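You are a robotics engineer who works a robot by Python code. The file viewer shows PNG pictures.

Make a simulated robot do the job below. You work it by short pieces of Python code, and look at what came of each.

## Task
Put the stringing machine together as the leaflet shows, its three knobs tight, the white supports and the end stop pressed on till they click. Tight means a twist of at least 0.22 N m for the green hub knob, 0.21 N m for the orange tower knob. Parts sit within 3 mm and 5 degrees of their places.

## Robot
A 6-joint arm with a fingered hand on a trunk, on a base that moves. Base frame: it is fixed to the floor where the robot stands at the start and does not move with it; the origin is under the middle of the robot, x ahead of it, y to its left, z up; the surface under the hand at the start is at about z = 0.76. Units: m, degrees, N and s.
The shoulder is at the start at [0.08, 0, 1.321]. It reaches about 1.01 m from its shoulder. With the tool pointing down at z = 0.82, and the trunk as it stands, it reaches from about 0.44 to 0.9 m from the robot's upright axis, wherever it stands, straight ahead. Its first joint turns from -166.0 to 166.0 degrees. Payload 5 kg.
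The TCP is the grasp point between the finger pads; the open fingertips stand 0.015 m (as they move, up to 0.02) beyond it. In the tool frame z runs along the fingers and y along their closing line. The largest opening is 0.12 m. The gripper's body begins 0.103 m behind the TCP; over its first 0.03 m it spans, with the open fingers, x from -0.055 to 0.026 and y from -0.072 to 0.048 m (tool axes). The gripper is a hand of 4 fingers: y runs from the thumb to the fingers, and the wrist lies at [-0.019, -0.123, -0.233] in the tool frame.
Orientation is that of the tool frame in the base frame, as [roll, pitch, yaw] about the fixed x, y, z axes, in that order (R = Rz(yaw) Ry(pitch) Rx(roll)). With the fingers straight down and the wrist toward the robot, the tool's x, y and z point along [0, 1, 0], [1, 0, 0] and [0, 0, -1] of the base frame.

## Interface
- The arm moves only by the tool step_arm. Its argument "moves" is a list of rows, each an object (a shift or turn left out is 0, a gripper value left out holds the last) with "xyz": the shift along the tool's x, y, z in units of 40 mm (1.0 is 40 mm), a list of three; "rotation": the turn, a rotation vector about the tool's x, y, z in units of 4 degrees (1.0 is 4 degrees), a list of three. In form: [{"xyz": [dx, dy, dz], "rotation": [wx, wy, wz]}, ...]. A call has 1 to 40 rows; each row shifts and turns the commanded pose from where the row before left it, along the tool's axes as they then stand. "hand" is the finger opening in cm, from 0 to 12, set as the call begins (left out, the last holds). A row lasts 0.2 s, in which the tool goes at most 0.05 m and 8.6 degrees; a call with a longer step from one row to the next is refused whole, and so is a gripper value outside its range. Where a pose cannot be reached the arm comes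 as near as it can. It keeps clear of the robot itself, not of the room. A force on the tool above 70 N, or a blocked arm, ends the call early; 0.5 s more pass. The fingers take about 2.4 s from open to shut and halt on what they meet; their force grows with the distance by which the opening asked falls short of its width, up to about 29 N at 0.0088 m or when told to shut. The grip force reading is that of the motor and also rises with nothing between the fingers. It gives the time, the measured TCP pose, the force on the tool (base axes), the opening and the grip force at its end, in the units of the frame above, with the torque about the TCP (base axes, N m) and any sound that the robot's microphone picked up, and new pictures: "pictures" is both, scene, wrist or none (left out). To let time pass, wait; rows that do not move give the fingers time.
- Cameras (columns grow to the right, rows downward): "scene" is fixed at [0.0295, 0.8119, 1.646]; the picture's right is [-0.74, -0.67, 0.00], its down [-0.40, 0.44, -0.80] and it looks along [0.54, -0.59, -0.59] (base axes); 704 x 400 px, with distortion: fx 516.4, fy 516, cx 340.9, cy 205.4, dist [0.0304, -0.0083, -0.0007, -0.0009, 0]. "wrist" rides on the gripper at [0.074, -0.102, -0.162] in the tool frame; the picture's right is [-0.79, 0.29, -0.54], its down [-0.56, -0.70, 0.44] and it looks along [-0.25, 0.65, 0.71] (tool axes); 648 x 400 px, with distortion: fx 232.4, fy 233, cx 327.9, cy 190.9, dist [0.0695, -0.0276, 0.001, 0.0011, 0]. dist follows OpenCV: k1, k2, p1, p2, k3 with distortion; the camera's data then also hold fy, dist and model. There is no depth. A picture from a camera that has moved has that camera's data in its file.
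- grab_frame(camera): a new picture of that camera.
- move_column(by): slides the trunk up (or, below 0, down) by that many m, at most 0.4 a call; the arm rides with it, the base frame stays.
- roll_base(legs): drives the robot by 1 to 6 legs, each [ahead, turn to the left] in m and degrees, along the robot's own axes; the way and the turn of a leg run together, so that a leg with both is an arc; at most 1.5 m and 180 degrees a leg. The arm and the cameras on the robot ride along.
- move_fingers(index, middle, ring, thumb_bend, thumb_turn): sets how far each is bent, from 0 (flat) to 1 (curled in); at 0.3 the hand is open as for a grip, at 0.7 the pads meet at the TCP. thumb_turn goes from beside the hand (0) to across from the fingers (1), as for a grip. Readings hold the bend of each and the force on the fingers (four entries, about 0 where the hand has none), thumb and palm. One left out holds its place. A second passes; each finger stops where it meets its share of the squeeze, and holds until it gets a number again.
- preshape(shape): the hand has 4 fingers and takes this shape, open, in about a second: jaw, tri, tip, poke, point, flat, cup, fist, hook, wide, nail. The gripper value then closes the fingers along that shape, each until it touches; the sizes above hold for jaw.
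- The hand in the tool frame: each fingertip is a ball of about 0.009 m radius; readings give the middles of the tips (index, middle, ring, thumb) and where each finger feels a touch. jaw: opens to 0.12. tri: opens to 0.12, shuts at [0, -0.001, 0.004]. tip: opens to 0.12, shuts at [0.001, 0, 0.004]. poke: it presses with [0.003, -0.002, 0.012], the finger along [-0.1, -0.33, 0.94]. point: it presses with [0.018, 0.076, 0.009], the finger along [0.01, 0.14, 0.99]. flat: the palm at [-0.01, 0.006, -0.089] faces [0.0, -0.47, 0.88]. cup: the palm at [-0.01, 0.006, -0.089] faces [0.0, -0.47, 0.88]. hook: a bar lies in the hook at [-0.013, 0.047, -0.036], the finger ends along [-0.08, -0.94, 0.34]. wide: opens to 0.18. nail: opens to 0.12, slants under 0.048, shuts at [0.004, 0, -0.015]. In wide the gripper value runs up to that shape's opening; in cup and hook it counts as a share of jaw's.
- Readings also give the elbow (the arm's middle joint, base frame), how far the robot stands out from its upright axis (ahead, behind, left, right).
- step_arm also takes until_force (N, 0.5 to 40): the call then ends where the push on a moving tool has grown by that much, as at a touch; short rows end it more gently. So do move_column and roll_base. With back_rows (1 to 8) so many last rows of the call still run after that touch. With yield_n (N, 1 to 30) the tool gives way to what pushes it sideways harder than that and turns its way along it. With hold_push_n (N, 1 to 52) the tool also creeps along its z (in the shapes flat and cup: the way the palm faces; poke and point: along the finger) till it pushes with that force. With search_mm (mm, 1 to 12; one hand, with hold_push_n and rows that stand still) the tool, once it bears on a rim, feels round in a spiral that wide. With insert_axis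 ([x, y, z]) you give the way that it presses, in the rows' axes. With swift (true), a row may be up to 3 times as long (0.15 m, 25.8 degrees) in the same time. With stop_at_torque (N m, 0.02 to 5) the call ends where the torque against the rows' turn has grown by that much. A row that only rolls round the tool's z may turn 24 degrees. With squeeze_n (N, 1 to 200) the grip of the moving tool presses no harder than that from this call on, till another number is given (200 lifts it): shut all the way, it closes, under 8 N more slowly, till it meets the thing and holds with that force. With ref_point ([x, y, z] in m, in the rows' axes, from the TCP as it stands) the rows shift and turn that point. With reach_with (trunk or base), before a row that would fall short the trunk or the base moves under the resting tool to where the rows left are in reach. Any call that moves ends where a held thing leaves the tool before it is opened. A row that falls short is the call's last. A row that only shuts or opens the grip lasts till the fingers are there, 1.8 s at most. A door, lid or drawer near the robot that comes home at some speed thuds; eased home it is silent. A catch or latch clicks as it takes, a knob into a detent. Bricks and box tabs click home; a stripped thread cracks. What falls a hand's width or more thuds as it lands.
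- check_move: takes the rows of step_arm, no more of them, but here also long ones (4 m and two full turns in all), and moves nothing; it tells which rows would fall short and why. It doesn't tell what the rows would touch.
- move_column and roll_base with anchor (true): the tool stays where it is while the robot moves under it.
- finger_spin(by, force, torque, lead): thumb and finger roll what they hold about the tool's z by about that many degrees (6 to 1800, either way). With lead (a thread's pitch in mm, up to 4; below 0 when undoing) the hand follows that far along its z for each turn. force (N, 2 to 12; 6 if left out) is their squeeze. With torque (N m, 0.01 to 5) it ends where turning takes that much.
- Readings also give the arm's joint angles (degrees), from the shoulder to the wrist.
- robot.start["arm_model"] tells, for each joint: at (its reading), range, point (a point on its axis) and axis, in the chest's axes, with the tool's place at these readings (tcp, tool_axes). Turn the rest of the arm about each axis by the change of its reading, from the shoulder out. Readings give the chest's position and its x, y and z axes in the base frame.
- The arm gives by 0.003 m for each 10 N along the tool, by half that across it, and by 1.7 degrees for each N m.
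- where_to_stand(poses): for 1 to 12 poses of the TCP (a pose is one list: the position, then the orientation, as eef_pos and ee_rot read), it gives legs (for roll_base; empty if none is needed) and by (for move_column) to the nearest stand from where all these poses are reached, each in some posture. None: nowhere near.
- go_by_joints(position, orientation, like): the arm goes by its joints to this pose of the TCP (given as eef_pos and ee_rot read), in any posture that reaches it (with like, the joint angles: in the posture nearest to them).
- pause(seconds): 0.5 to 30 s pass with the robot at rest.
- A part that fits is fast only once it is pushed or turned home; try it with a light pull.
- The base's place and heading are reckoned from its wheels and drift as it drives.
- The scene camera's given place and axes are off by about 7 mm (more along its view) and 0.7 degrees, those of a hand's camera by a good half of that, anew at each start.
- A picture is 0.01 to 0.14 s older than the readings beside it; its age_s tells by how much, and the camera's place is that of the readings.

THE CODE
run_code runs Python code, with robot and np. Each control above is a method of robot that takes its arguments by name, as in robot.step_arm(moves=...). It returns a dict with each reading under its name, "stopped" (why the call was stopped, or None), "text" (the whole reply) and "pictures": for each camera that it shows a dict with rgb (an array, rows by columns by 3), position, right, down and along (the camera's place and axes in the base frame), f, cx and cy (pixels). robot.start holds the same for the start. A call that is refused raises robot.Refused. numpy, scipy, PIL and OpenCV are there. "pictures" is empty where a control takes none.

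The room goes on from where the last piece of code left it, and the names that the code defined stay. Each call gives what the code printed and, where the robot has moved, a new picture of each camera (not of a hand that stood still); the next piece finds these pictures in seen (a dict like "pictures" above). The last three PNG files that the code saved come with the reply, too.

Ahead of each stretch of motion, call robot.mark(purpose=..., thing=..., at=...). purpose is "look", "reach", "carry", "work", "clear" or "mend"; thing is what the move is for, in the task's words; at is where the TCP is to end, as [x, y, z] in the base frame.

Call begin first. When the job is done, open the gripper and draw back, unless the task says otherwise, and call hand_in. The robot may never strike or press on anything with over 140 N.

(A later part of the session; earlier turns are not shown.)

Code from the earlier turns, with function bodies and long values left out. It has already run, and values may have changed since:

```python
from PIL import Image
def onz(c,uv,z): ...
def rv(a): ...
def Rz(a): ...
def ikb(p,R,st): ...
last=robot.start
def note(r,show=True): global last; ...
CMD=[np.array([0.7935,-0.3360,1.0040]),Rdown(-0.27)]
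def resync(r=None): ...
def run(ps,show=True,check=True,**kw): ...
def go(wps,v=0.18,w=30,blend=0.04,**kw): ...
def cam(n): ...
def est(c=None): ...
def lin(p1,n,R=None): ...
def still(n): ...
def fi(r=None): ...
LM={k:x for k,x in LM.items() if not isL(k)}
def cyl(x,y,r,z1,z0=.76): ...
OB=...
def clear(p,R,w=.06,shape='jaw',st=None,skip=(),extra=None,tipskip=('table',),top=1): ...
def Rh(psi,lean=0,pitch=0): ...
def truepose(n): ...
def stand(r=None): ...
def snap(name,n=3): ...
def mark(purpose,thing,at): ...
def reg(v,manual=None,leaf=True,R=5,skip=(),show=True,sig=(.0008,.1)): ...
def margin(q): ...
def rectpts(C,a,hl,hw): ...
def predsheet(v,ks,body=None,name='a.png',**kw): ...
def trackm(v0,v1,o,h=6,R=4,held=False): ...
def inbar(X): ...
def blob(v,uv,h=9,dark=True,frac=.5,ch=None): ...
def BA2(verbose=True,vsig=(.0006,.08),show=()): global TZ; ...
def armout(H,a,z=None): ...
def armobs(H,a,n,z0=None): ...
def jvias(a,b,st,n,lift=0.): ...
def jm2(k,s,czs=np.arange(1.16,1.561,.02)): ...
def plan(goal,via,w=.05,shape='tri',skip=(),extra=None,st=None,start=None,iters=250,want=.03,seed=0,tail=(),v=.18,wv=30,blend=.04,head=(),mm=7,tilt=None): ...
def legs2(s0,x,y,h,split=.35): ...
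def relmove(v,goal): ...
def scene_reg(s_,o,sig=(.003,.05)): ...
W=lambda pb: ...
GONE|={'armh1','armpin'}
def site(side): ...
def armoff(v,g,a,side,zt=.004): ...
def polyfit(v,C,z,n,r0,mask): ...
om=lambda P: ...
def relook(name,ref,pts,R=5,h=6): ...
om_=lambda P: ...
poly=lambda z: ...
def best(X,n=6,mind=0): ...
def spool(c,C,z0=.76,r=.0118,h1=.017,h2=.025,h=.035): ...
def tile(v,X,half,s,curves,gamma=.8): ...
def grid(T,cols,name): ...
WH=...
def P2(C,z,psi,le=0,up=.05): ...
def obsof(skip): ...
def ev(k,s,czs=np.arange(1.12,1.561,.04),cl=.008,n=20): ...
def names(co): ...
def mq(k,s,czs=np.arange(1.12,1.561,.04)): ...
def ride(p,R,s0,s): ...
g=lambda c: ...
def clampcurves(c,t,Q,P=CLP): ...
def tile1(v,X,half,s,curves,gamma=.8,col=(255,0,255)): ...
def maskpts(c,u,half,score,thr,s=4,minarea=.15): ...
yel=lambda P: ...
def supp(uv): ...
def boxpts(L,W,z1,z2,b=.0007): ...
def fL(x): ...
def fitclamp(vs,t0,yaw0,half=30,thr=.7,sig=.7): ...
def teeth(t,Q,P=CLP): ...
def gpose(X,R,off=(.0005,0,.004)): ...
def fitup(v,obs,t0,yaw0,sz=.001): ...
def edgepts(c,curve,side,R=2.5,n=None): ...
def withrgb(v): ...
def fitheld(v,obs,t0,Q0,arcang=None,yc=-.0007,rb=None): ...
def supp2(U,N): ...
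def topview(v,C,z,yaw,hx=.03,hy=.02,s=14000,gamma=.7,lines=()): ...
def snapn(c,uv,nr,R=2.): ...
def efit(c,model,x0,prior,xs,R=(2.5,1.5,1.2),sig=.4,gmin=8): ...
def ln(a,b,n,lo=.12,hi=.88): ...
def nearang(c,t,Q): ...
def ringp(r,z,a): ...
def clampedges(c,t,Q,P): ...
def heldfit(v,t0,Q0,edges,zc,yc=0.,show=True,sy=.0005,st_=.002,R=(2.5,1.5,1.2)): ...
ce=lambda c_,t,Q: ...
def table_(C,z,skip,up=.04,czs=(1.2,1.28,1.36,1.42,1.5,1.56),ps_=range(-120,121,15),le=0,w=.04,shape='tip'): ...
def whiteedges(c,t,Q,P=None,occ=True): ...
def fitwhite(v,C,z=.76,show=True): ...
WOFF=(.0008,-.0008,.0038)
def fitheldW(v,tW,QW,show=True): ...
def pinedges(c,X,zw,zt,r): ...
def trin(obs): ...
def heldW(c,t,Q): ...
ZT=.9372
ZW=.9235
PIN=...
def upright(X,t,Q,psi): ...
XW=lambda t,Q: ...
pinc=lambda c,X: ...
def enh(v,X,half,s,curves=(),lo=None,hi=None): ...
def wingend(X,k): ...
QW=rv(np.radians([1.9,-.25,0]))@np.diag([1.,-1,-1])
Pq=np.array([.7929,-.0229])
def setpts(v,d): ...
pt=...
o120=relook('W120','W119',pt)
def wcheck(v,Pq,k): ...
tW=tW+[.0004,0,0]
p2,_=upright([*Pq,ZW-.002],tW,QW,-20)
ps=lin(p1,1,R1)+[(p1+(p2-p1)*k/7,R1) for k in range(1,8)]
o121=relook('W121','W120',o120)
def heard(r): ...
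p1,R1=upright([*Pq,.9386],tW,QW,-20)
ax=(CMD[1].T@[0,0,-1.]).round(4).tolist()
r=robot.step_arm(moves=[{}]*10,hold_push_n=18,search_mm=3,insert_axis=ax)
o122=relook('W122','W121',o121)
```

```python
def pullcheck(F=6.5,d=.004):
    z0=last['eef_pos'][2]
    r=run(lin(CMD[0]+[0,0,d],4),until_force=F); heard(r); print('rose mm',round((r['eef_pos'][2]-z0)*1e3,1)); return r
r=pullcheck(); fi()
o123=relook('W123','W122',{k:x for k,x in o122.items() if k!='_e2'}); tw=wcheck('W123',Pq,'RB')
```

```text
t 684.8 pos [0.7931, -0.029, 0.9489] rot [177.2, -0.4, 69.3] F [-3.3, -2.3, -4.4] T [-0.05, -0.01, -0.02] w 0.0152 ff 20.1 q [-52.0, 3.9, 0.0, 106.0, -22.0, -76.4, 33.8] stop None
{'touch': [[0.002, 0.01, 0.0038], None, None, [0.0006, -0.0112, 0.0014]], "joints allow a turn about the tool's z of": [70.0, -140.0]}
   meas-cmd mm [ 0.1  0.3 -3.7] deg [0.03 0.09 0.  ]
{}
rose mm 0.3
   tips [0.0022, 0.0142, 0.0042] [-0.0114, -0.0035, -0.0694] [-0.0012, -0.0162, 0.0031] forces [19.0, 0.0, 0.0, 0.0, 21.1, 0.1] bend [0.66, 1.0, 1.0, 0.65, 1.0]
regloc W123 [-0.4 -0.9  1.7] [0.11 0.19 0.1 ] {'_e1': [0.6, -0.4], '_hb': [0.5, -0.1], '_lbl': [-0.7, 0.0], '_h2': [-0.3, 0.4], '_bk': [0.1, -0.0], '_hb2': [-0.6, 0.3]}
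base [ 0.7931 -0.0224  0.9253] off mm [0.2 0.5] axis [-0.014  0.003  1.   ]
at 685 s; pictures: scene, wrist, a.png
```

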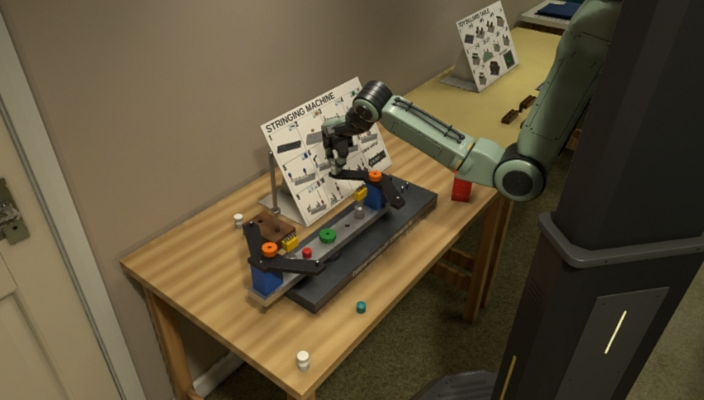

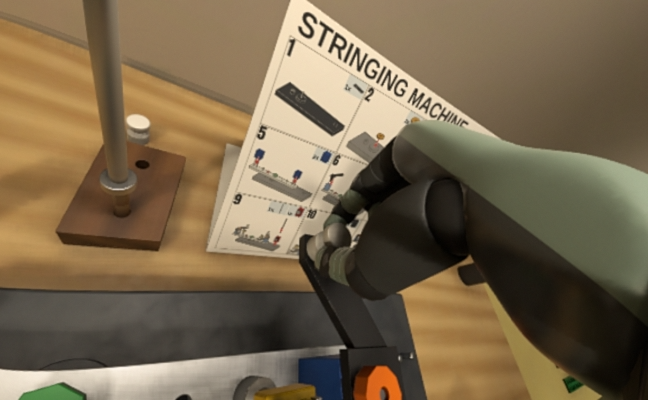

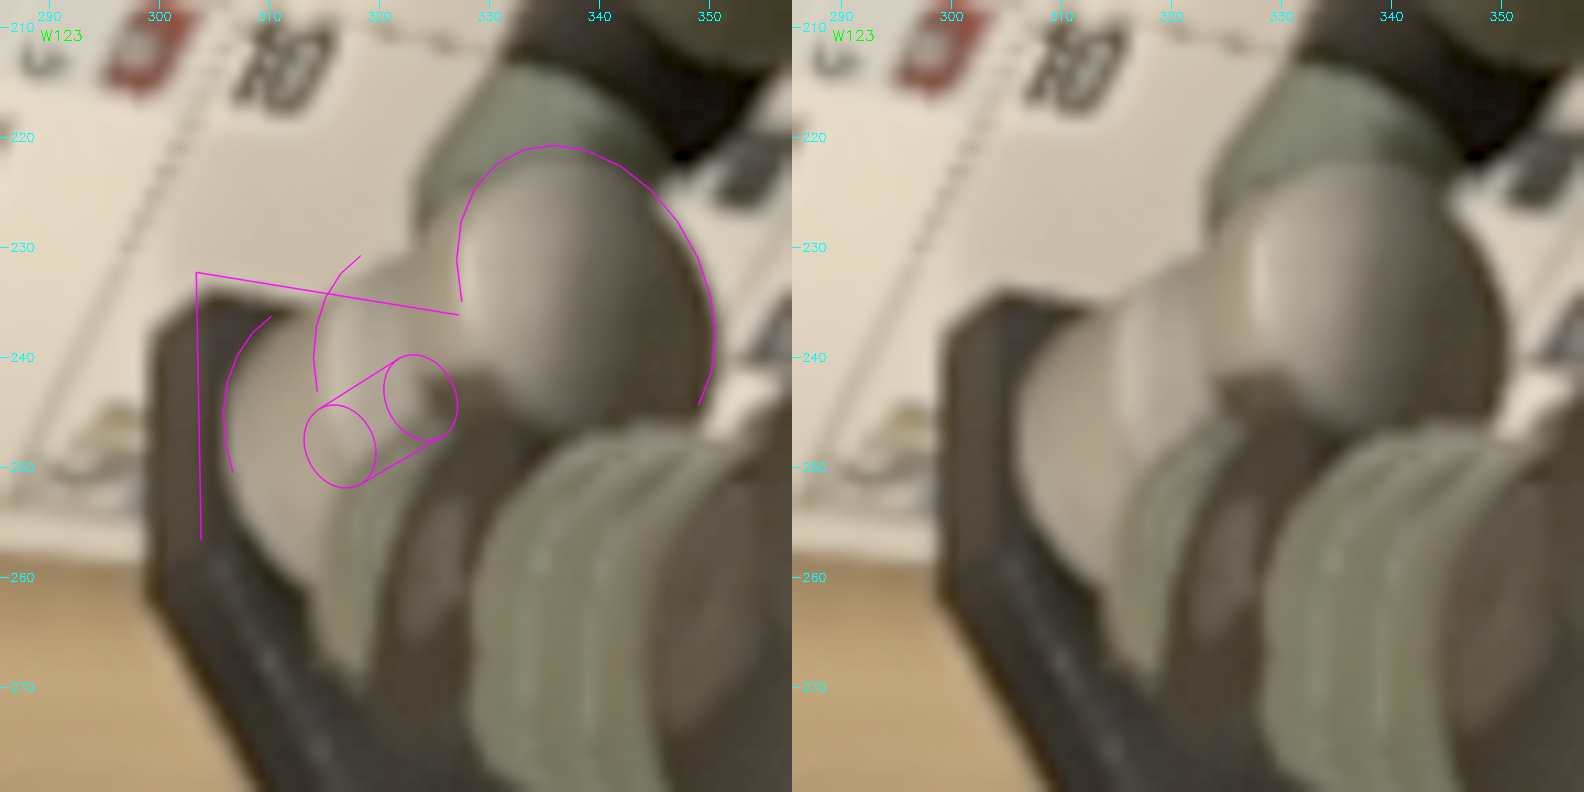

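```python
OB.pop('pRB'); OB['sRB']=cyl(Pq[0],Pq[1],.012,.959,.9235)
st=stand(); res=[]
print({k:OB[k][1:3] for k in ('rod','block','wall','collar')})
for psi in range(-75,-14,5):
  for le in (-20,-10,0,10):
    for pi_ in (-10,0,10):
      R_=Rh(psi,le,pi_); p_=gpose([*WH['wBL'],.78],R_,WOFF)[0]
      for cz in (1.16,1.2,1.24,1.28,1.32):
        m=margin(ikb(p_,R_,(*st[:3],cz)))
        if m<9: continue
        o,_=clear(p_,R_,.039,'tip',(*st[:3],cz),skip=('wBL','table'),top=2); res.append((o[0][0],round(m),psi,le,pi_,cz,o))
res.sort(key=lambda x:-min(x[0],.001*x[1]*1.5))
for x in res[:12]: print(x)
print()
for x in [x for x in res if x[4]==0][:8]: print(x)
print()
for x in [x for x in res if x[4]==0 and x[3]==0][:6]: print(x)
```

```text
{'rod': (array([0.8467, 0.1418, 0.898 ]), 0.007), 'block': (array([0.878, 0.145, 0.779]), array([0.06 , 0.04 , 0.019])), 'wall': (array([ 1.6699, -0.3609,  1.    ]), array([0.5, 3. , 2. ])), 'collar': (array([0.8472, 0.1423, 0.859 ]), 0.011)}
(0.017, 15, -75, 10, 0, 1.16, [(0.017, 'block', 'thumb'), (0.034, 'pLB', 'fore')])
(0.017, 20, -75, 10, 0, 1.2, [(0.017, 'block', 'thumb'), (0.036, 'rod', 'fore')])
(0.015, 14, -65, 0, 0, 1.16, [(0.015, 'block', 'thumb'), (0.025, 'rod', 'fore')])
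(0.014, 16, -70, 10, 0, 1.16, [(0.014, 'block', 'thumb'), (0.031, 'pLB', 'fore')])
(0.014, 20, -70, 10, 0, 1.2, [(0.014, 'block', 'thumb'), (0.032, 'rod', 'fore')])
(0.014, 20, -70, 10, 0, 1.24, [(0.014, 'block', 'thumb'), (0.032, 'rod', 'fore')])
(0.013, 13, -70, 10, -10, 1.2, [(0.013, 'pLB', 'fore'), (0.014, 'block', 'thumb')])
(0.012, 18, -60, 0, 0, 1.16, [(0.012, 'block', 'thumb'), (0.026, 'rod', 'fore')])
(0.012, 16, -60, 0, 0, 1.2, [(0.012, 'block', 'thumb'), (0.026, 'rod', 'fore')])
(0.011, 14, -65, 10, -10, 1.24, [(0.011, 'block', 'thumb'), (0.016, 'pLB', 'fore')])
(0.011, 17, -65, 10, 0, 1.16, [(0.011, 'block', 'thumb'), (0.028, 'rod', 'fore')])
(0.011, 21, -65, 10, 0, 1.2, [(0.011, 'block', 'thumb'), (0.028, 'rod', 'fore')])

(0.017, 15, -75, 10, 0, 1.16, [(0.017, 'block', 'thumb'), (0.034, 'pLB', 'fore')])
(0.017, 20, -75, 10, 0, 1.2, [(0.017, 'block', 'thumb'), (0.036, 'rod', 'fore')])
(0.015, 14, -65, 0, 0, 1.16, [(0.015, 'block', 'thumb'), (0.025, 'rod', 'fore')])
(0.014, 16, -70, 10, 0, 1.16, [(0.014, 'block', 'thumb'), (0.031, 'pLB', 'fore')])
(0.014, 20, -70, 10, 0, 1.2, [(0.014, 'block', 'thumb'), (0.032, 'rod', 'fore')])
(0.014, 20, -70, 10, 0, 1.24, [(0.014, 'block', 'thumb'), (0.032, 'rod', 'fore')])
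(0.012, 18, -60, 0, 0, 1.16, [(0.012, 'block', 'thumb'), (0.026, 'rod', 'fore')])
(0.012, 16, -60, 0, 0, 1.2, [(0.012, 'block', 'thumb'), (0.026, 'rod', 'fore')])

(0.015, 14, -65, 0, 0, 1.16, [(0.015, 'block', 'thumb'), (0.025, 'rod', 'fore')])
(0.012, 18, -60, 0, 0, 1.16, [(0.012, 'block', 'thumb'), (0.026, 'rod', 'fore')])
(0.012, 16, -60, 0, 0, 1.2, [(0.012, 'block', 'thumb'), (0.026, 'rod', 'fore')])
(0.01, 18, -55, 0, 0, 1.16, [(0.01, 'block', 'thumb'), (0.024, 'rod', 'fore')])
(0.01, 23, -55, 0, 0, 1.2, [(0.01, 'block', 'thumb'), (0.023, 'rod', 'fore')])
(0.01, 15, -55, 0, 0, 1.24, [(0.01, 'block', 'thumb'), (0.024, 'rod', 'fore')])
at 685 s; pictures: none, as the robot has not moved
```

```python
OB['rod']=cyl(.8486,.141,.007,1.036); 
RB_=Rh(-70,10); gW=gpose([*WH['wBL'],.78],RB_,WOFF); D_=.265
CMD[0],CMD[1]=est()
goal=(gW[0]+[0,0,.045+D_],RB_); up=(CMD[0]+[0,0,.04],CMD[1])
ps=plan(goal,[(np.array([.85,.06,1.09]),Rh(-45,5))],w=.04,shape='tip',skip=('sRB',),head=[up],iters=100,v=.2,want=.04,mm=9,blend=.025)
for d in np.arange(0,D_+.001,D_/6): print(round(d,2),clear(goal[0]-[0,0,d],RB_,.04,'tip',(*st[:3],st[3]-d),top=3,skip=('table',)))
for d in (.02,0): print(clear(gW[0]+[0,0,d],RB_,.04,'tip',(*st[:3],st[3]-D_),top=4,skip=('table','wBL')))
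```

```text
rows 13 min joint margin 17 at 9 [(0.017, 'mR2', 'tip', 0), (0.02, 'eRB', 'tip', 0), (0.047, 'leaflet', 'tip', 7), (0.051, 'rod', 'tip', 6)]
via [([0.89, 0.05, 1.064], -38, 3)] len 0.32
0.0 ([(0.092, 'leaflet', 'tip'), (0.118, 'rod', 'curl'), (0.121, 'wall', 'cam')], 18.887549499851758)
0.04 ([(0.072, 'leaflet', 'tip'), (0.086, 'rod', 'curl'), (0.121, 'wall', 'cam')], 18.887549499851758)
0.09 ([(0.053, 'leaflet', 'fing'), (0.067, 'rod', 'curl'), (0.121, 'wall', 'cam')], 18.887549499851758)
0.13 ([(0.045, 'leaflet', 'fing'), (0.047, 'rod', 'palm'), (0.121, 'wall', 'cam')], 18.887549499851758)
0.18 ([(0.035, 'rod', 'palm'), (0.041, 'leaflet', 'curl'), (0.106, 'wBL', 'tip')], 18.887549499851758)
0.22 ([(0.035, 'rod', 'palm'), (0.04, 'leaflet', 'curl'), (0.063, 'wBL', 'tip')], 18.887549499851772)
0.26 ([(0.021, 'wBL', 'tip'), (0.029, 'block', 'tip'), (0.035, 'rod', 'fore')], 18.887549499851758)
([(0.019, 'block', 'tip'), (0.034, 'rod', 'fore'), (0.049, 'collar', 'palm'), (0.049, 'leaflet', 'knuckle')], 22.09985497748481)
([(0.014, 'block', 'thumb'), (0.034, 'rod', 'fore'), (0.04, 'collar', 'palm'), (0.044, 'pLB', 'fore')], np.float64(21.264189645686884))
at 685 s; pictures: none, as the robot has not moved
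```

```python
def letgo(thing,w=4.,d=-.0025):
    resync() if False else None
    mark('clear',thing,CMD[0]+[0,0,.04])
    p1=CMD[0]+[0,0,d]; r=run(lin(p1,1)+[(p1,CMD[1].copy())]*4,hand=w,show=False); fi(); return r
r=letgo('white support'); note(r)
snap('W124'); CMD[0],CMD[1]=est()
ps=plan(goal,[(np.array([.885,.05,1.07]),Rh(-38,3))],w=.04,shape='tip',skip=('sRB',),head=[(CMD[0]+[0,0,.045],CMD[1])],iters=0,v=.2,blend=.025)
mark('reach','white support',gW[0])
r=run(ps)
snap('W125'); reg('W125')
r=robot.move_column(by=-D_); note(r); resync()
v='W126'; snap(v); reg(v); x=fitwhite(v,WH['wBL']); print(truepose(v)[0],gW[0])
```

```text
{'mean force': [-0.54, -0.35, 0.15], "joints allow a turn about the tool's z of": [70.0, -140.0]}
   tips [-0.0002, 0.0291, 0.0044] [-0.0118, -0.0052, -0.0571] [-0.0002, -0.0301, 0.0033] forces [0.1, 0.0, 0.0, 0.0, 0.1, 0.0] bend [0.56, 0.94, 0.96, 0.56, 1.0]
t 686.3 pos [0.7926, -0.0275, 0.9494] rot [177.1, -0.5, 69.4] F [0.8, -0.3, -0.4] T [0.0, -0.01, 0.04] w 0.0416 ff 0.0 q [-52.0, 4.0, 0.0, 105.9, -21.9, -76.2, 33.8] stop None
rows 13 min joint margin 16 at 8 [(0.018, 'mR2', 'tip', 0), (0.02, 'eRB', 'tip', 0), (0.051, 'rod', 'tip', 7), (0.052, 'leaflet', 'tip', 7)]
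via [([0.885, 0.05, 1.07], -38, 3)] len 0.33
t 689.3 pos [0.9752, 0.1602, 1.0924] rot [179.9, -10.1, 19.4] F [0.5, 0.3, 0.4] T [-0.01, -0.01, 0.0] w 0.0417 ff 0.1 q [-68.2, 56.4, 0.0, 42.4, -38.4, -95.7, 99.4] stop None
{"joints allow a turn about the tool's z of": [10.0, -170.0]}
   meas-cmd mm [ 1.5 -2.1 -1.2] deg [-0.06 -0.13 -0.07]
reg W125 ['wBL'] 0 rms 0.60 corr mm [-0.5 -0.7  0.1] [-0.1   0.06 -0.01]
t 693.4 pos [0.9748, 0.1605, 0.8291] rot [-179.9, -10.1, 19.4] F [0.2, 0.7, 0.4] T [0.02, 0.0, -0.02] w 0.0417 ff 0.0 q [-68.2, 56.2, 0.0, 42.6, -38.3, -95.7, 99.2] stop None
no landmarks
W126 white at [0.9748 0.1719 0.76  ] med 0.20
[0.9734 0.1683 0.8282] [0.9724 0.1692 0.7836]
at 693 s; pictures: scene, wrist, a.png
```

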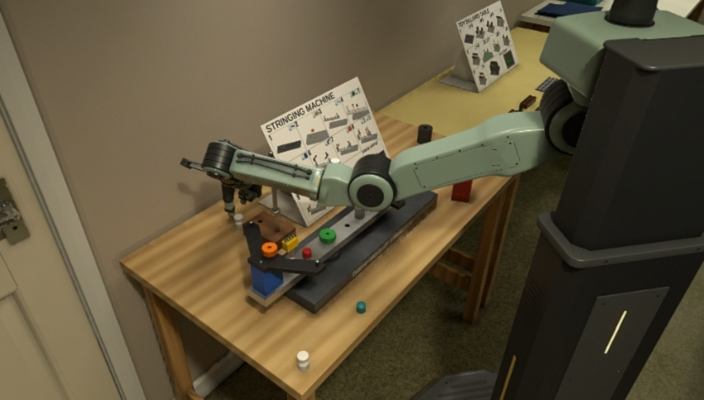

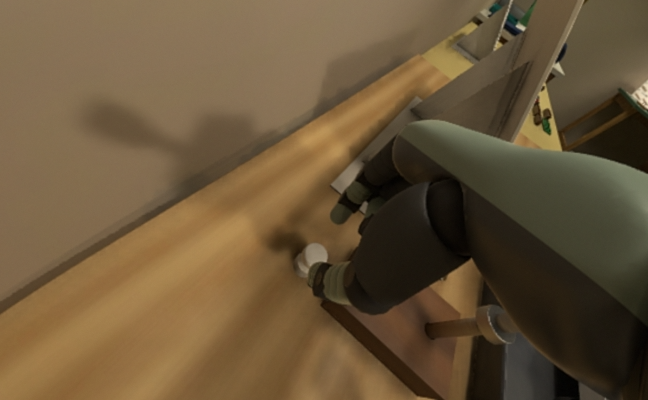

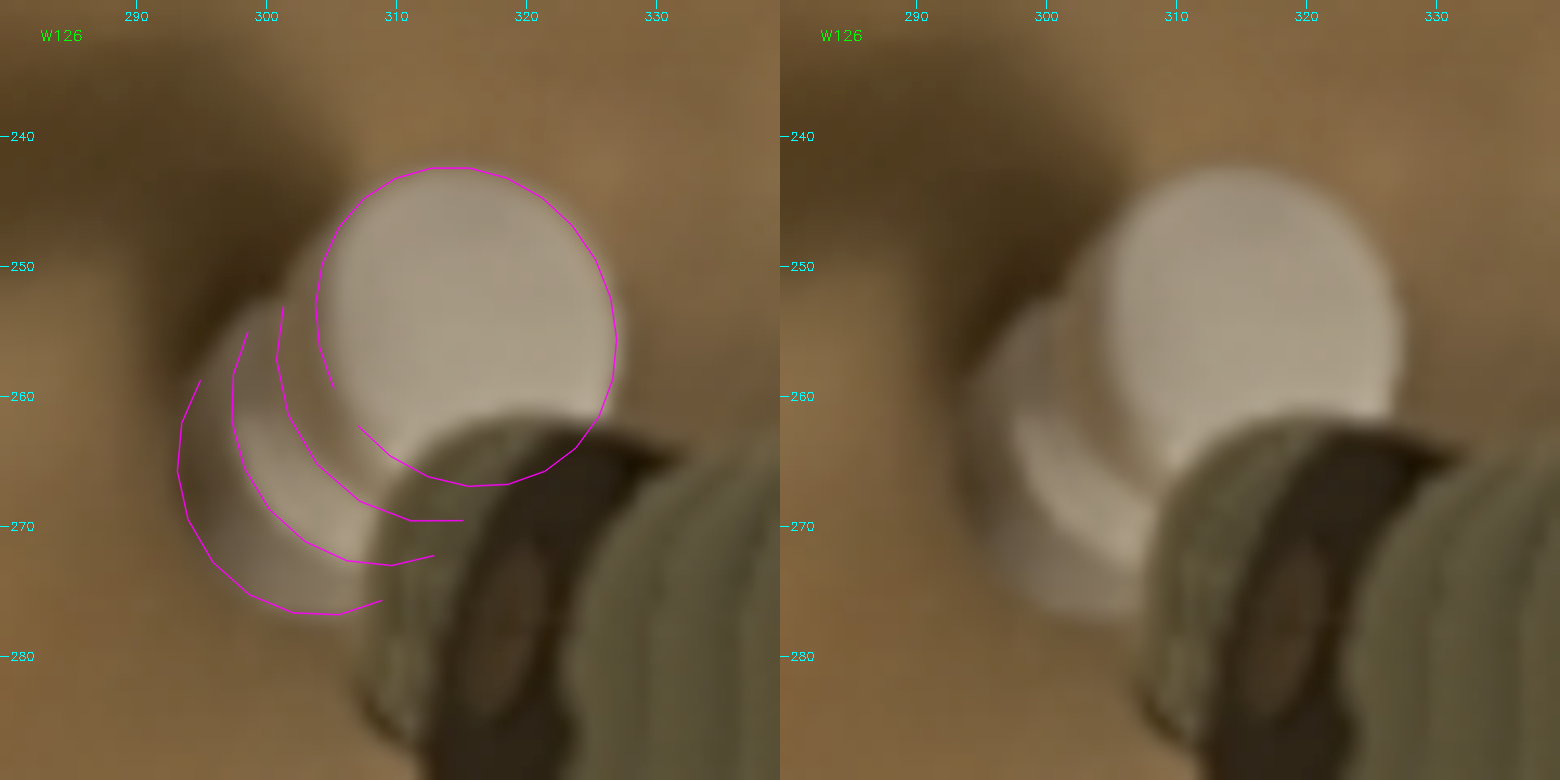

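```python
def wdescend(v0,x,R_,name):
    CMD[0],CMD[1]=truepose(v0); g_=gpose([x[0],x[1],.7797],R_,WOFF)
    r=go([(g_[0]+[0,0,.026],R_),g_],v=.06,blend=.008); fi()
    snap(name); x=fitwhite(name,x); p,R=truepose(name); w_=R.T@(x+[0,0,.02]-p); print(p,g_[0],'waist in tool',w_); return w_
w_=wdescend('W126',x,RB_,'W127')
```

```text
t 695.0 pos [0.9749, 0.1628, 0.7828] rot [-179.9, -10.1, 19.4] F [-0.5, -0.7, -0.4] T [-0.02, 0.02, -0.03] w 0.0417 ff 0.0 q [-68.4, 57.3, 0.0, 32.9, -38.1, -88.9, 104.8] stop None
{"joints allow a turn about the tool's z of": [0.0, -170.0]}
   meas-cmd mm [-0.1 -1.  -0.5] deg [ 0.13 -0.06 -0.03]
   tips [-0.0002, 0.0291, 0.0044] [-0.0112, -0.004, -0.0554] [-0.0002, -0.0301, 0.0033] forces [0.0, 0.0, 0.1, 0.1, 0.0, 0.0] bend [0.56, 0.93, 0.95, 0.56, 1.0]
W127 white at [0.9741 0.1721 0.7602] med 0.38
[0.973  0.1715 0.7832] [0.9737 0.1707 0.7833] waist in tool [ 0.0007 -0.0002  0.0032]
at 695 s; pictures: scene, wrist, a.png
```

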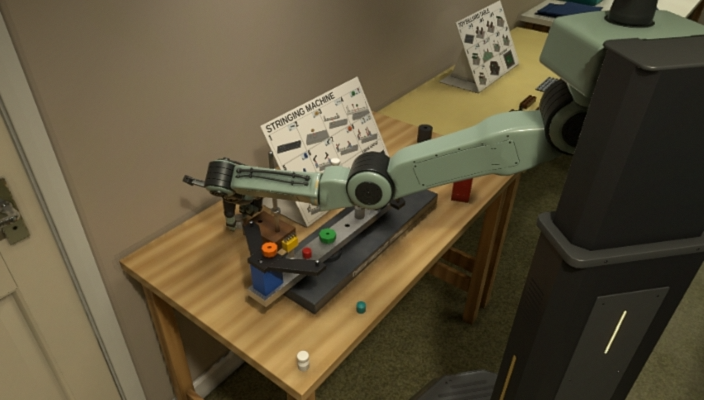

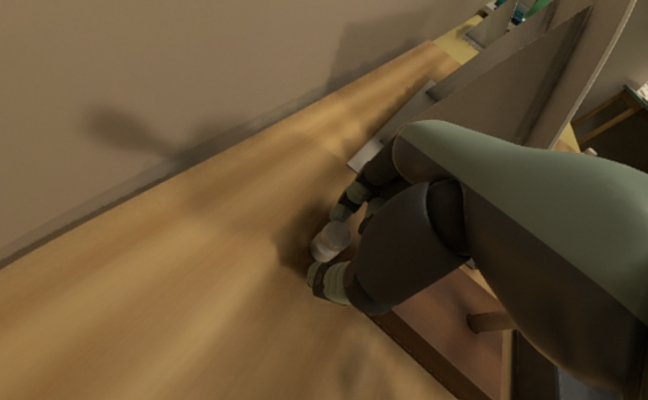

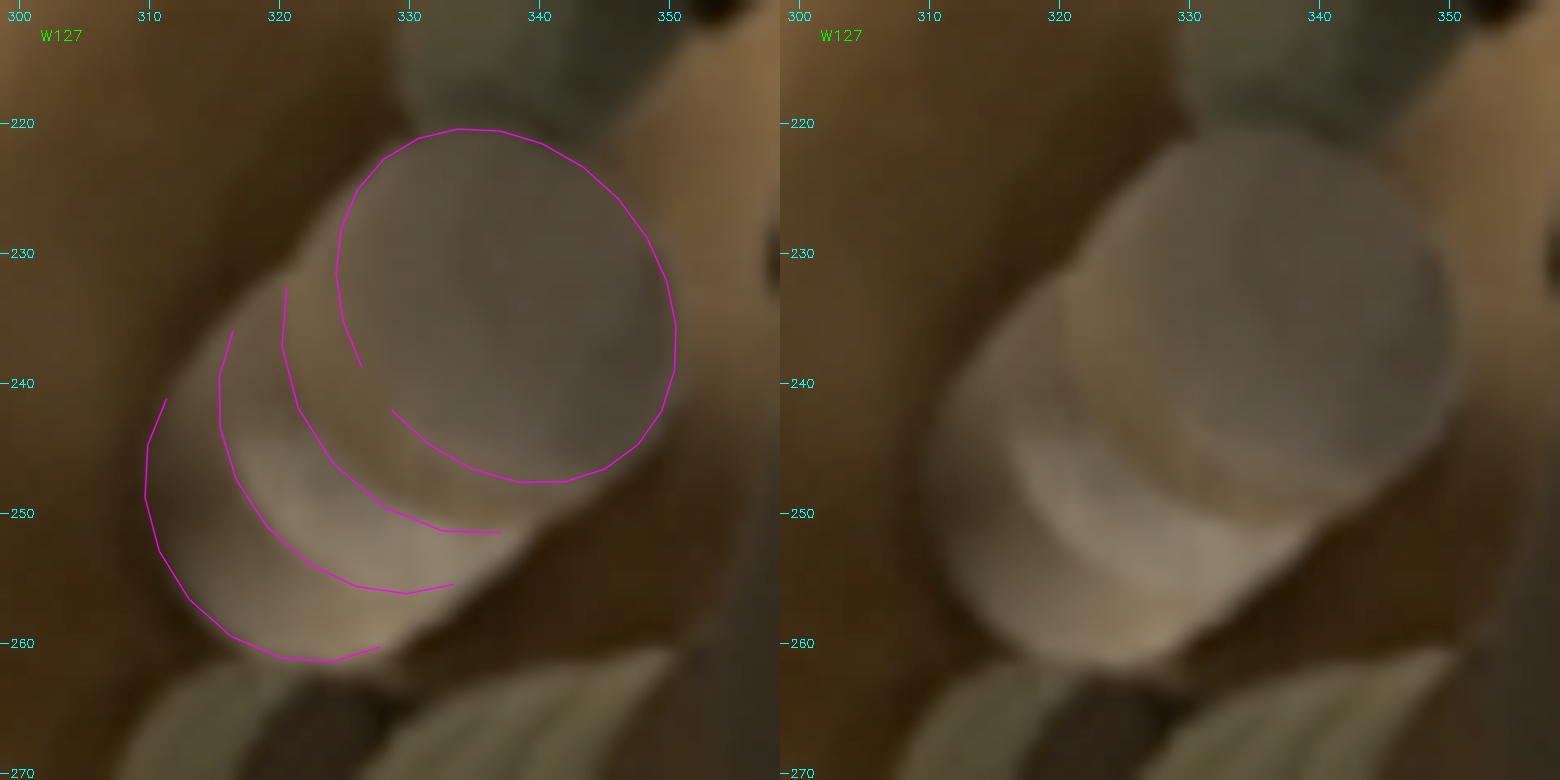

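```python
r=run(still(7),hand=0,squeeze_n=20); fi()
OB.pop('wBL'); GONE.add('wBL')
snap('W128')
Q0=RB_.T@Rz(20)@np.diag([1.,1,1]); Q0=rv(np.radians([1.9,0,0]))@Q0; t0=np.array([.0012,0,.004])-Q0@[0,0,.02]
mark('carry','white support',[*PIN['LB'],.948])
r=robot.move_column(by=.30); note(r); resync(); fi()
snap('W129'); tW,QW=fitheldW('W129',t0,Q0)
CMD[0],CMD[1]=est()
hov=upright([*PIN['LB'],ZT+.02],tW,QW,0); print(hov[0],np.degrees(np.arccos(-hov[1][2,2])))
ps=plan(hov,[],w=.02,shape='tip',skip=('pLB','eLB'),extra=XW(tW,QW),tail=[(hov[0]+[.025,-.005,.035],hov[1])],v=.2,blend=.03)
```

```text
t 697.8 pos [0.975, 0.1627, 0.7833] rot [180.0, -10.2, 19.4] F [0.1, -0.9, 2.4] T [0.0, -0.01, -0.05] w 0.0169 ff 20.2 q [-68.4, 57.3, 0.0, 32.8, -38.2, -88.9, 104.8] stop None
{'mean force': [-0.05, -0.19, 1.39], 'touch': [[0.0011, 0.0099, 0.0058], None, None, [-0.0002, -0.0118, 0.003]], "joints allow a turn about the tool's z of": [0.0, -170.0]}
   meas-cmd mm [ 0.  -1.1 -0. ] deg [ 0.07 -0.19 -0.05]
   tips [0.0019, 0.0145, 0.0028] [-0.0111, -0.0036, -0.069] [0.0002, -0.0176, 0.0031] forces [16.5, 0.0, 0.1, 0.1, 17.6, 0.0] bend [0.66, 1.0, 1.0, 0.63, 1.0]
t 701.8 pos [0.9769, 0.1637, 1.0819] rot [-179.9, -10.1, 19.5] F [0.6, 0.3, -0.3] T [0.04, 0.0, 0.03] w 0.017 ff 19.4 q [-68.3, 57.2, 0.0, 32.9, -38.1, -88.9, 104.8] stop None
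   tips [0.0019, 0.0145, 0.0028] [-0.0111, -0.0036, -0.069] [0.0002, -0.0176, 0.0031] forces [16.1, 0.0, 0.1, 0.0, 17.3, 0.1] bend [0.66, 1.0, 1.0, 0.63, 1.0]
W129 shift [-1.4 -1.1 -0.1] rot [2.3 0.4 0.4] sd [0.4 0.6 0.9] [1.4 0.6 5. ] med 0.16
  waist [-0.0002 -0.0011  0.0039] axis [ 0.167  0.072 -0.983] yc -0.0015500000000000002
[0.7784 0.2721 0.9812] 10.496046977868748
rows 16 min joint margin 21 at 0 [(0.029, 'mL1', 'held', 15), (0.048, 'rod', 'curl', 9), (0.07, 'mL0', 'tip', 15), (0.095, 'leaflet', 'tip', 0)]
via [] len 0.25
at 702 s; pictures: scene, wrist, a.png
```

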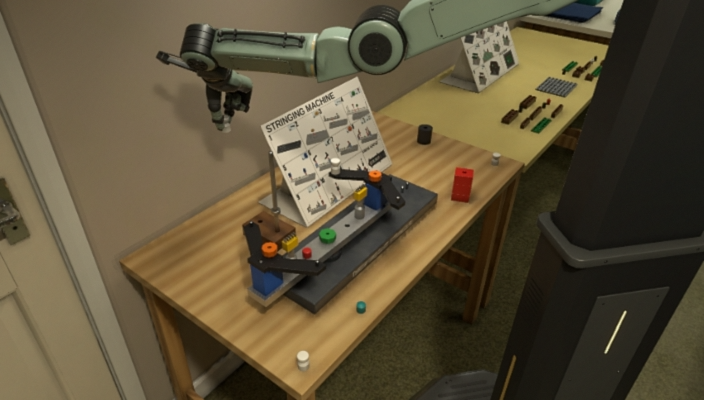

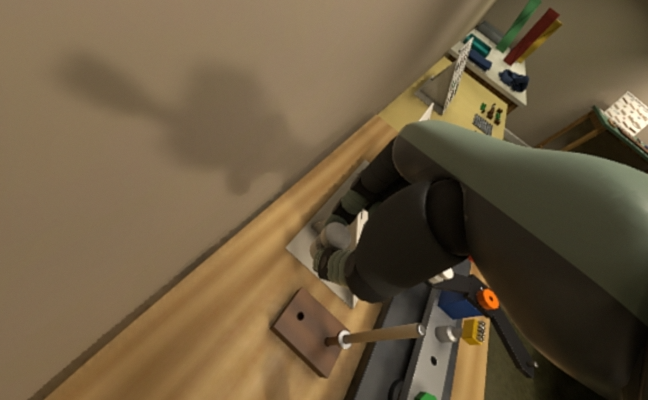

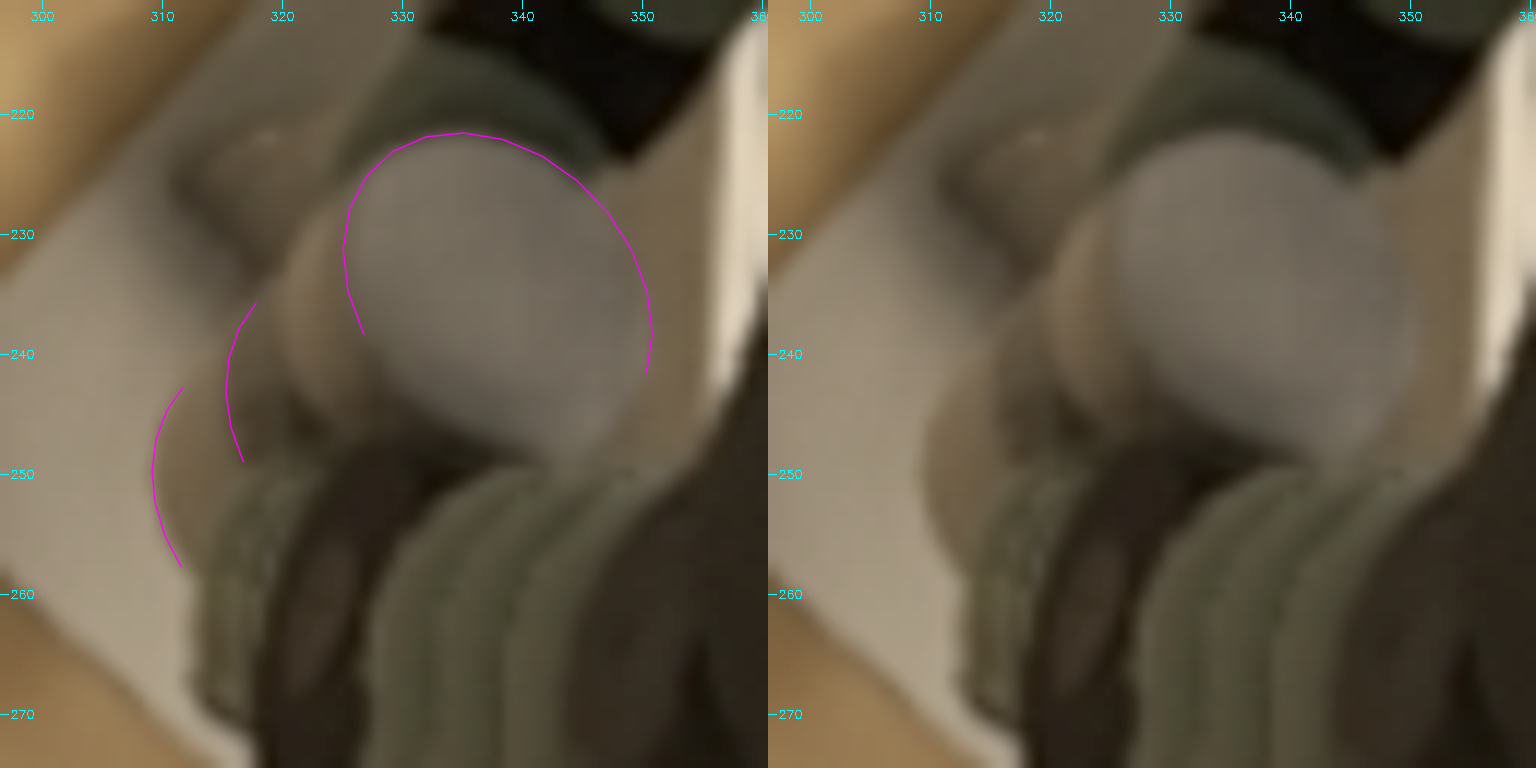

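```python
r=run(ps); fi()
v='W130'; snap(v,6); reg(v); tW,QW=fitheldW(v,tW,QW,show=False); c=cam(v); p,R=truepose(v); tw,Qw=p+R@tW,R@QW; print(tw,Qw[:,2])
Pq=PIN['LB']; cv_=heldW(c,tw,Qw)+pinc(c,Pq)+[wingend(Pq,'LB')]
grid([tile1(v,tw,36,11,cv_,gamma=.6),enh(v,[*Pq,.93],22,18)],2,'a.png')
Image.fromarray(c['rgb']).resize((1296,800)).save('b.png')
```

```text
t 705.5 pos [0.7811, 0.2667, 0.9799] rot [175.8, -9.3, 89.6] F [0.3, 0.4, 0.5] T [0.04, -0.02, -0.03] w 0.0163 ff 20.0 q [-77.9, 15.0, 0.0, 89.5, -21.1, -67.9, 45.5] stop None
{'touch': [[0.0005, 0.0099, 0.0047], None, None, [-0.0002, -0.0124, 0.0032]], "joints allow a turn about the tool's z of": [110.0, -150.0]}
   meas-cmd mm [ 0.4 -0.3 -1.3] deg [-0.32  0.01 -0.2 ]
   tips [0.0019, 0.0145, 0.0028] [-0.0111, -0.0036, -0.069] [0.0002, -0.0176, 0.0031] forces [16.5, 0.0, 0.0, 0.0, 17.7, 0.0] bend [0.66, 1.0, 1.0, 0.64, 1.0]
no landmarks
W130 shift [ 0.9 -1.1 -0.9] rot [-2.4 -0.8 -0.4] sd [0.4 0.6 1. ] [1.5 0.5 5. ] med 0.23
  waist [ 0.0007 -0.0022  0.0031] axis [ 0.181  0.031 -0.983] yc -0.0015500000000000002
[0.7771 0.2728 0.9587] [-0.0413  0.0177  0.999 ]
at 706 s; pictures: scene, wrist, a.png, b.png
```

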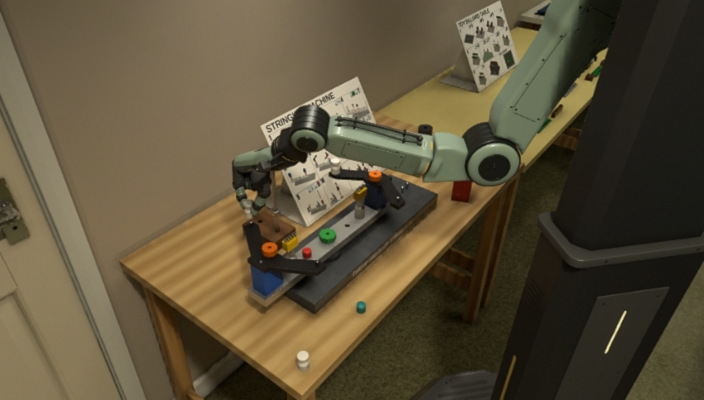

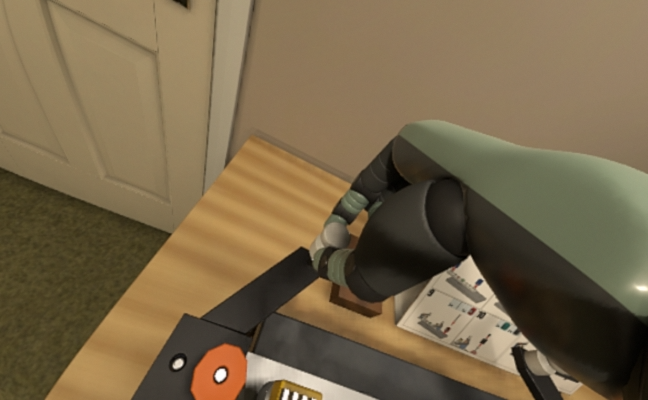

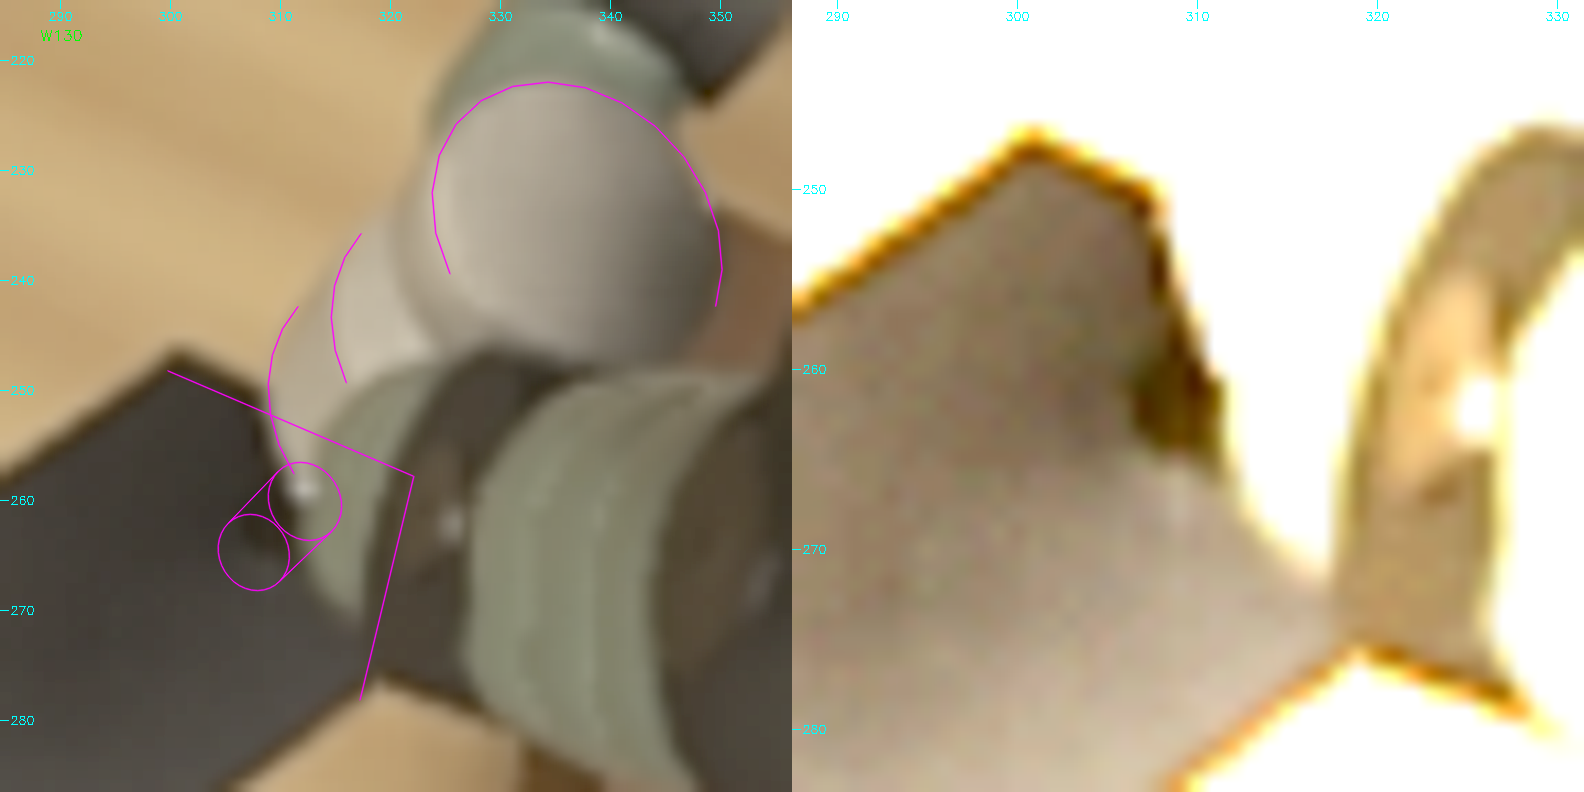

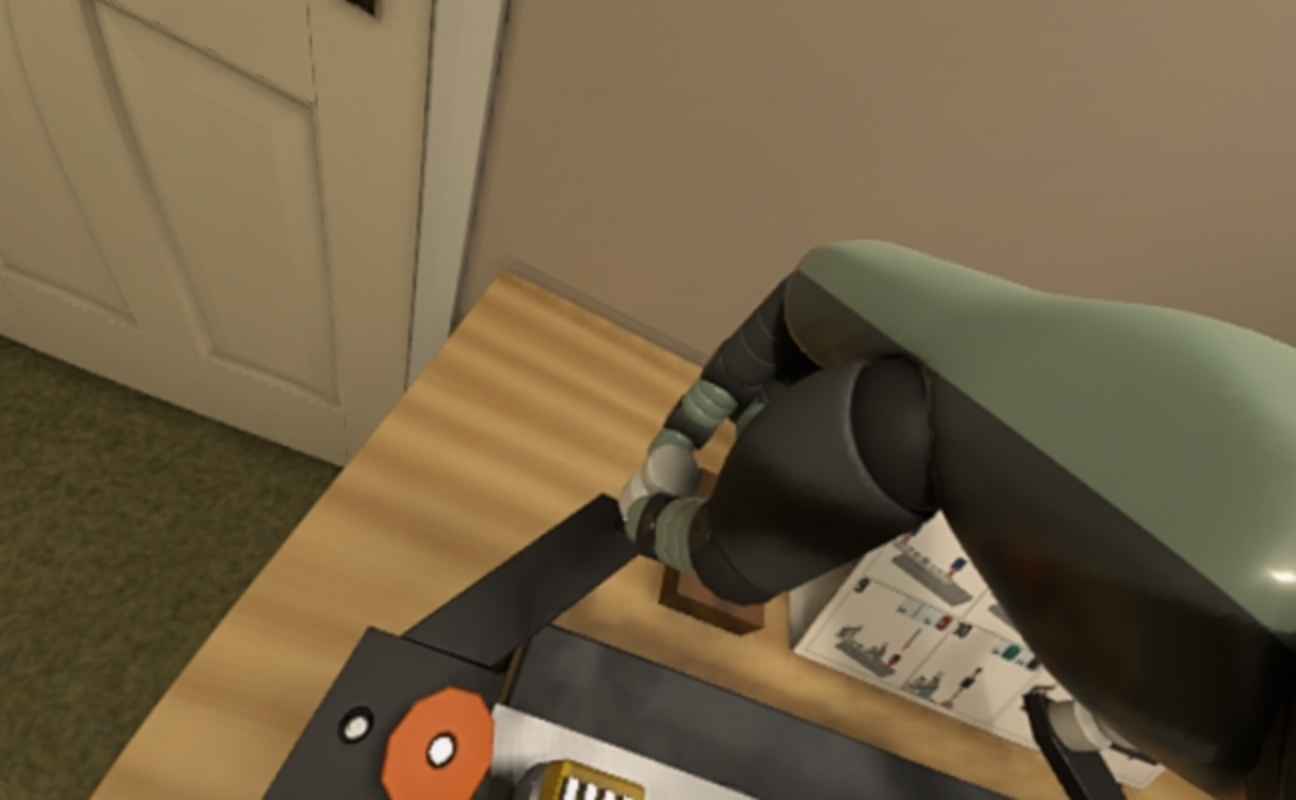

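```python
c=cam('W130'); A=onz(c,np.array((309.4,261.8)),ZW); K1=onz(c,np.array((300.8,246.6)),ZW)
c5=cam('W105'); off=onz(c5,np.array((322.3,182.7)),ZW)-onz(c5,np.array((316.0,172.2)),ZW); print(A,K1+off,off)
Pq=((A+K1+off)/2)[:2]
def heldset(waist,ax):
    ax=np.array([ax[0],ax[1],-np.sqrt(1-ax[0]**2-ax[1]**2)]); x_=np.array([1.,0,0]); x_-=ax*(ax@x_); x_/=np.linalg.norm(x_); Q=np.c_[x_,np.cross(ax,x_),ax]; return np.array(waist)-Q@[0,0,.02],Q
tW,QW=heldset((.0004,-.0016,.0036),(.174,.048))
pt=setpts('W130',{'_e1':((300.8,246.6),ZW),'_hb':((184.5,313.5),.926),'_op':((178,362),.926),'_lbl':((396.5,326),.762),'_tab':((252,138),.76),'_bk':((380,315),.76),'_hb2':((201,317.5),ZW),'_sR':((512,348),ZW)})
CMD[0],CMD[1]=truepose('W130')
r=go([upright([*Pq,ZT+.0035],tW,QW,0)],v=.04)
o131=relook('W131','W130',pt); tw=wcheck('W131',Pq,'LB')
```

```text
[0.7813 0.2717 0.9235] [0.7806 0.2717 0.9235] [-0.0117 -0.014   0.    ]
t 706.8 pos [0.7837, 0.2674, 0.9633] rot [177.4, -10.1, 89.8] F [0.5, 0.2, -0.1] T [0.04, -0.01, 0.0] w 0.0164 ff 20.2 q [-76.7, 15.3, 0.0, 86.7, -19.0, -65.8, 44.9] stop None
{'touch': [[0.0011, 0.0091, 0.0054], None, None, [-0.0002, -0.0115, 0.0028]], "joints allow a turn about the tool's z of": [100.0, -140.0]}
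   meas-cmd mm [-0.9  1.8 -0.9] deg [0.08 0.19 0.14]
regloc W131 [-1.3 -1.2  2. ] [ 0.06 -0.03 -0.08] {'_e1': [0.2, 0.2], '_hb': [-0.1, 0.1], '_op': [-0.1, -0.1], '_lbl': [-0.6, -0.6], '_tab': [-0.3, 0.3], '_bk': [-0.8, -0.5], '_hb2': [0.2, -0.2], '_sR': [1.2, 1.0]}
base [0.7795 0.2721 0.9425] off mm [-1.4  0.3] axis [ 0.003 -0.003  1.   ]
at 707 s; pictures: scene, wrist, a.png
```

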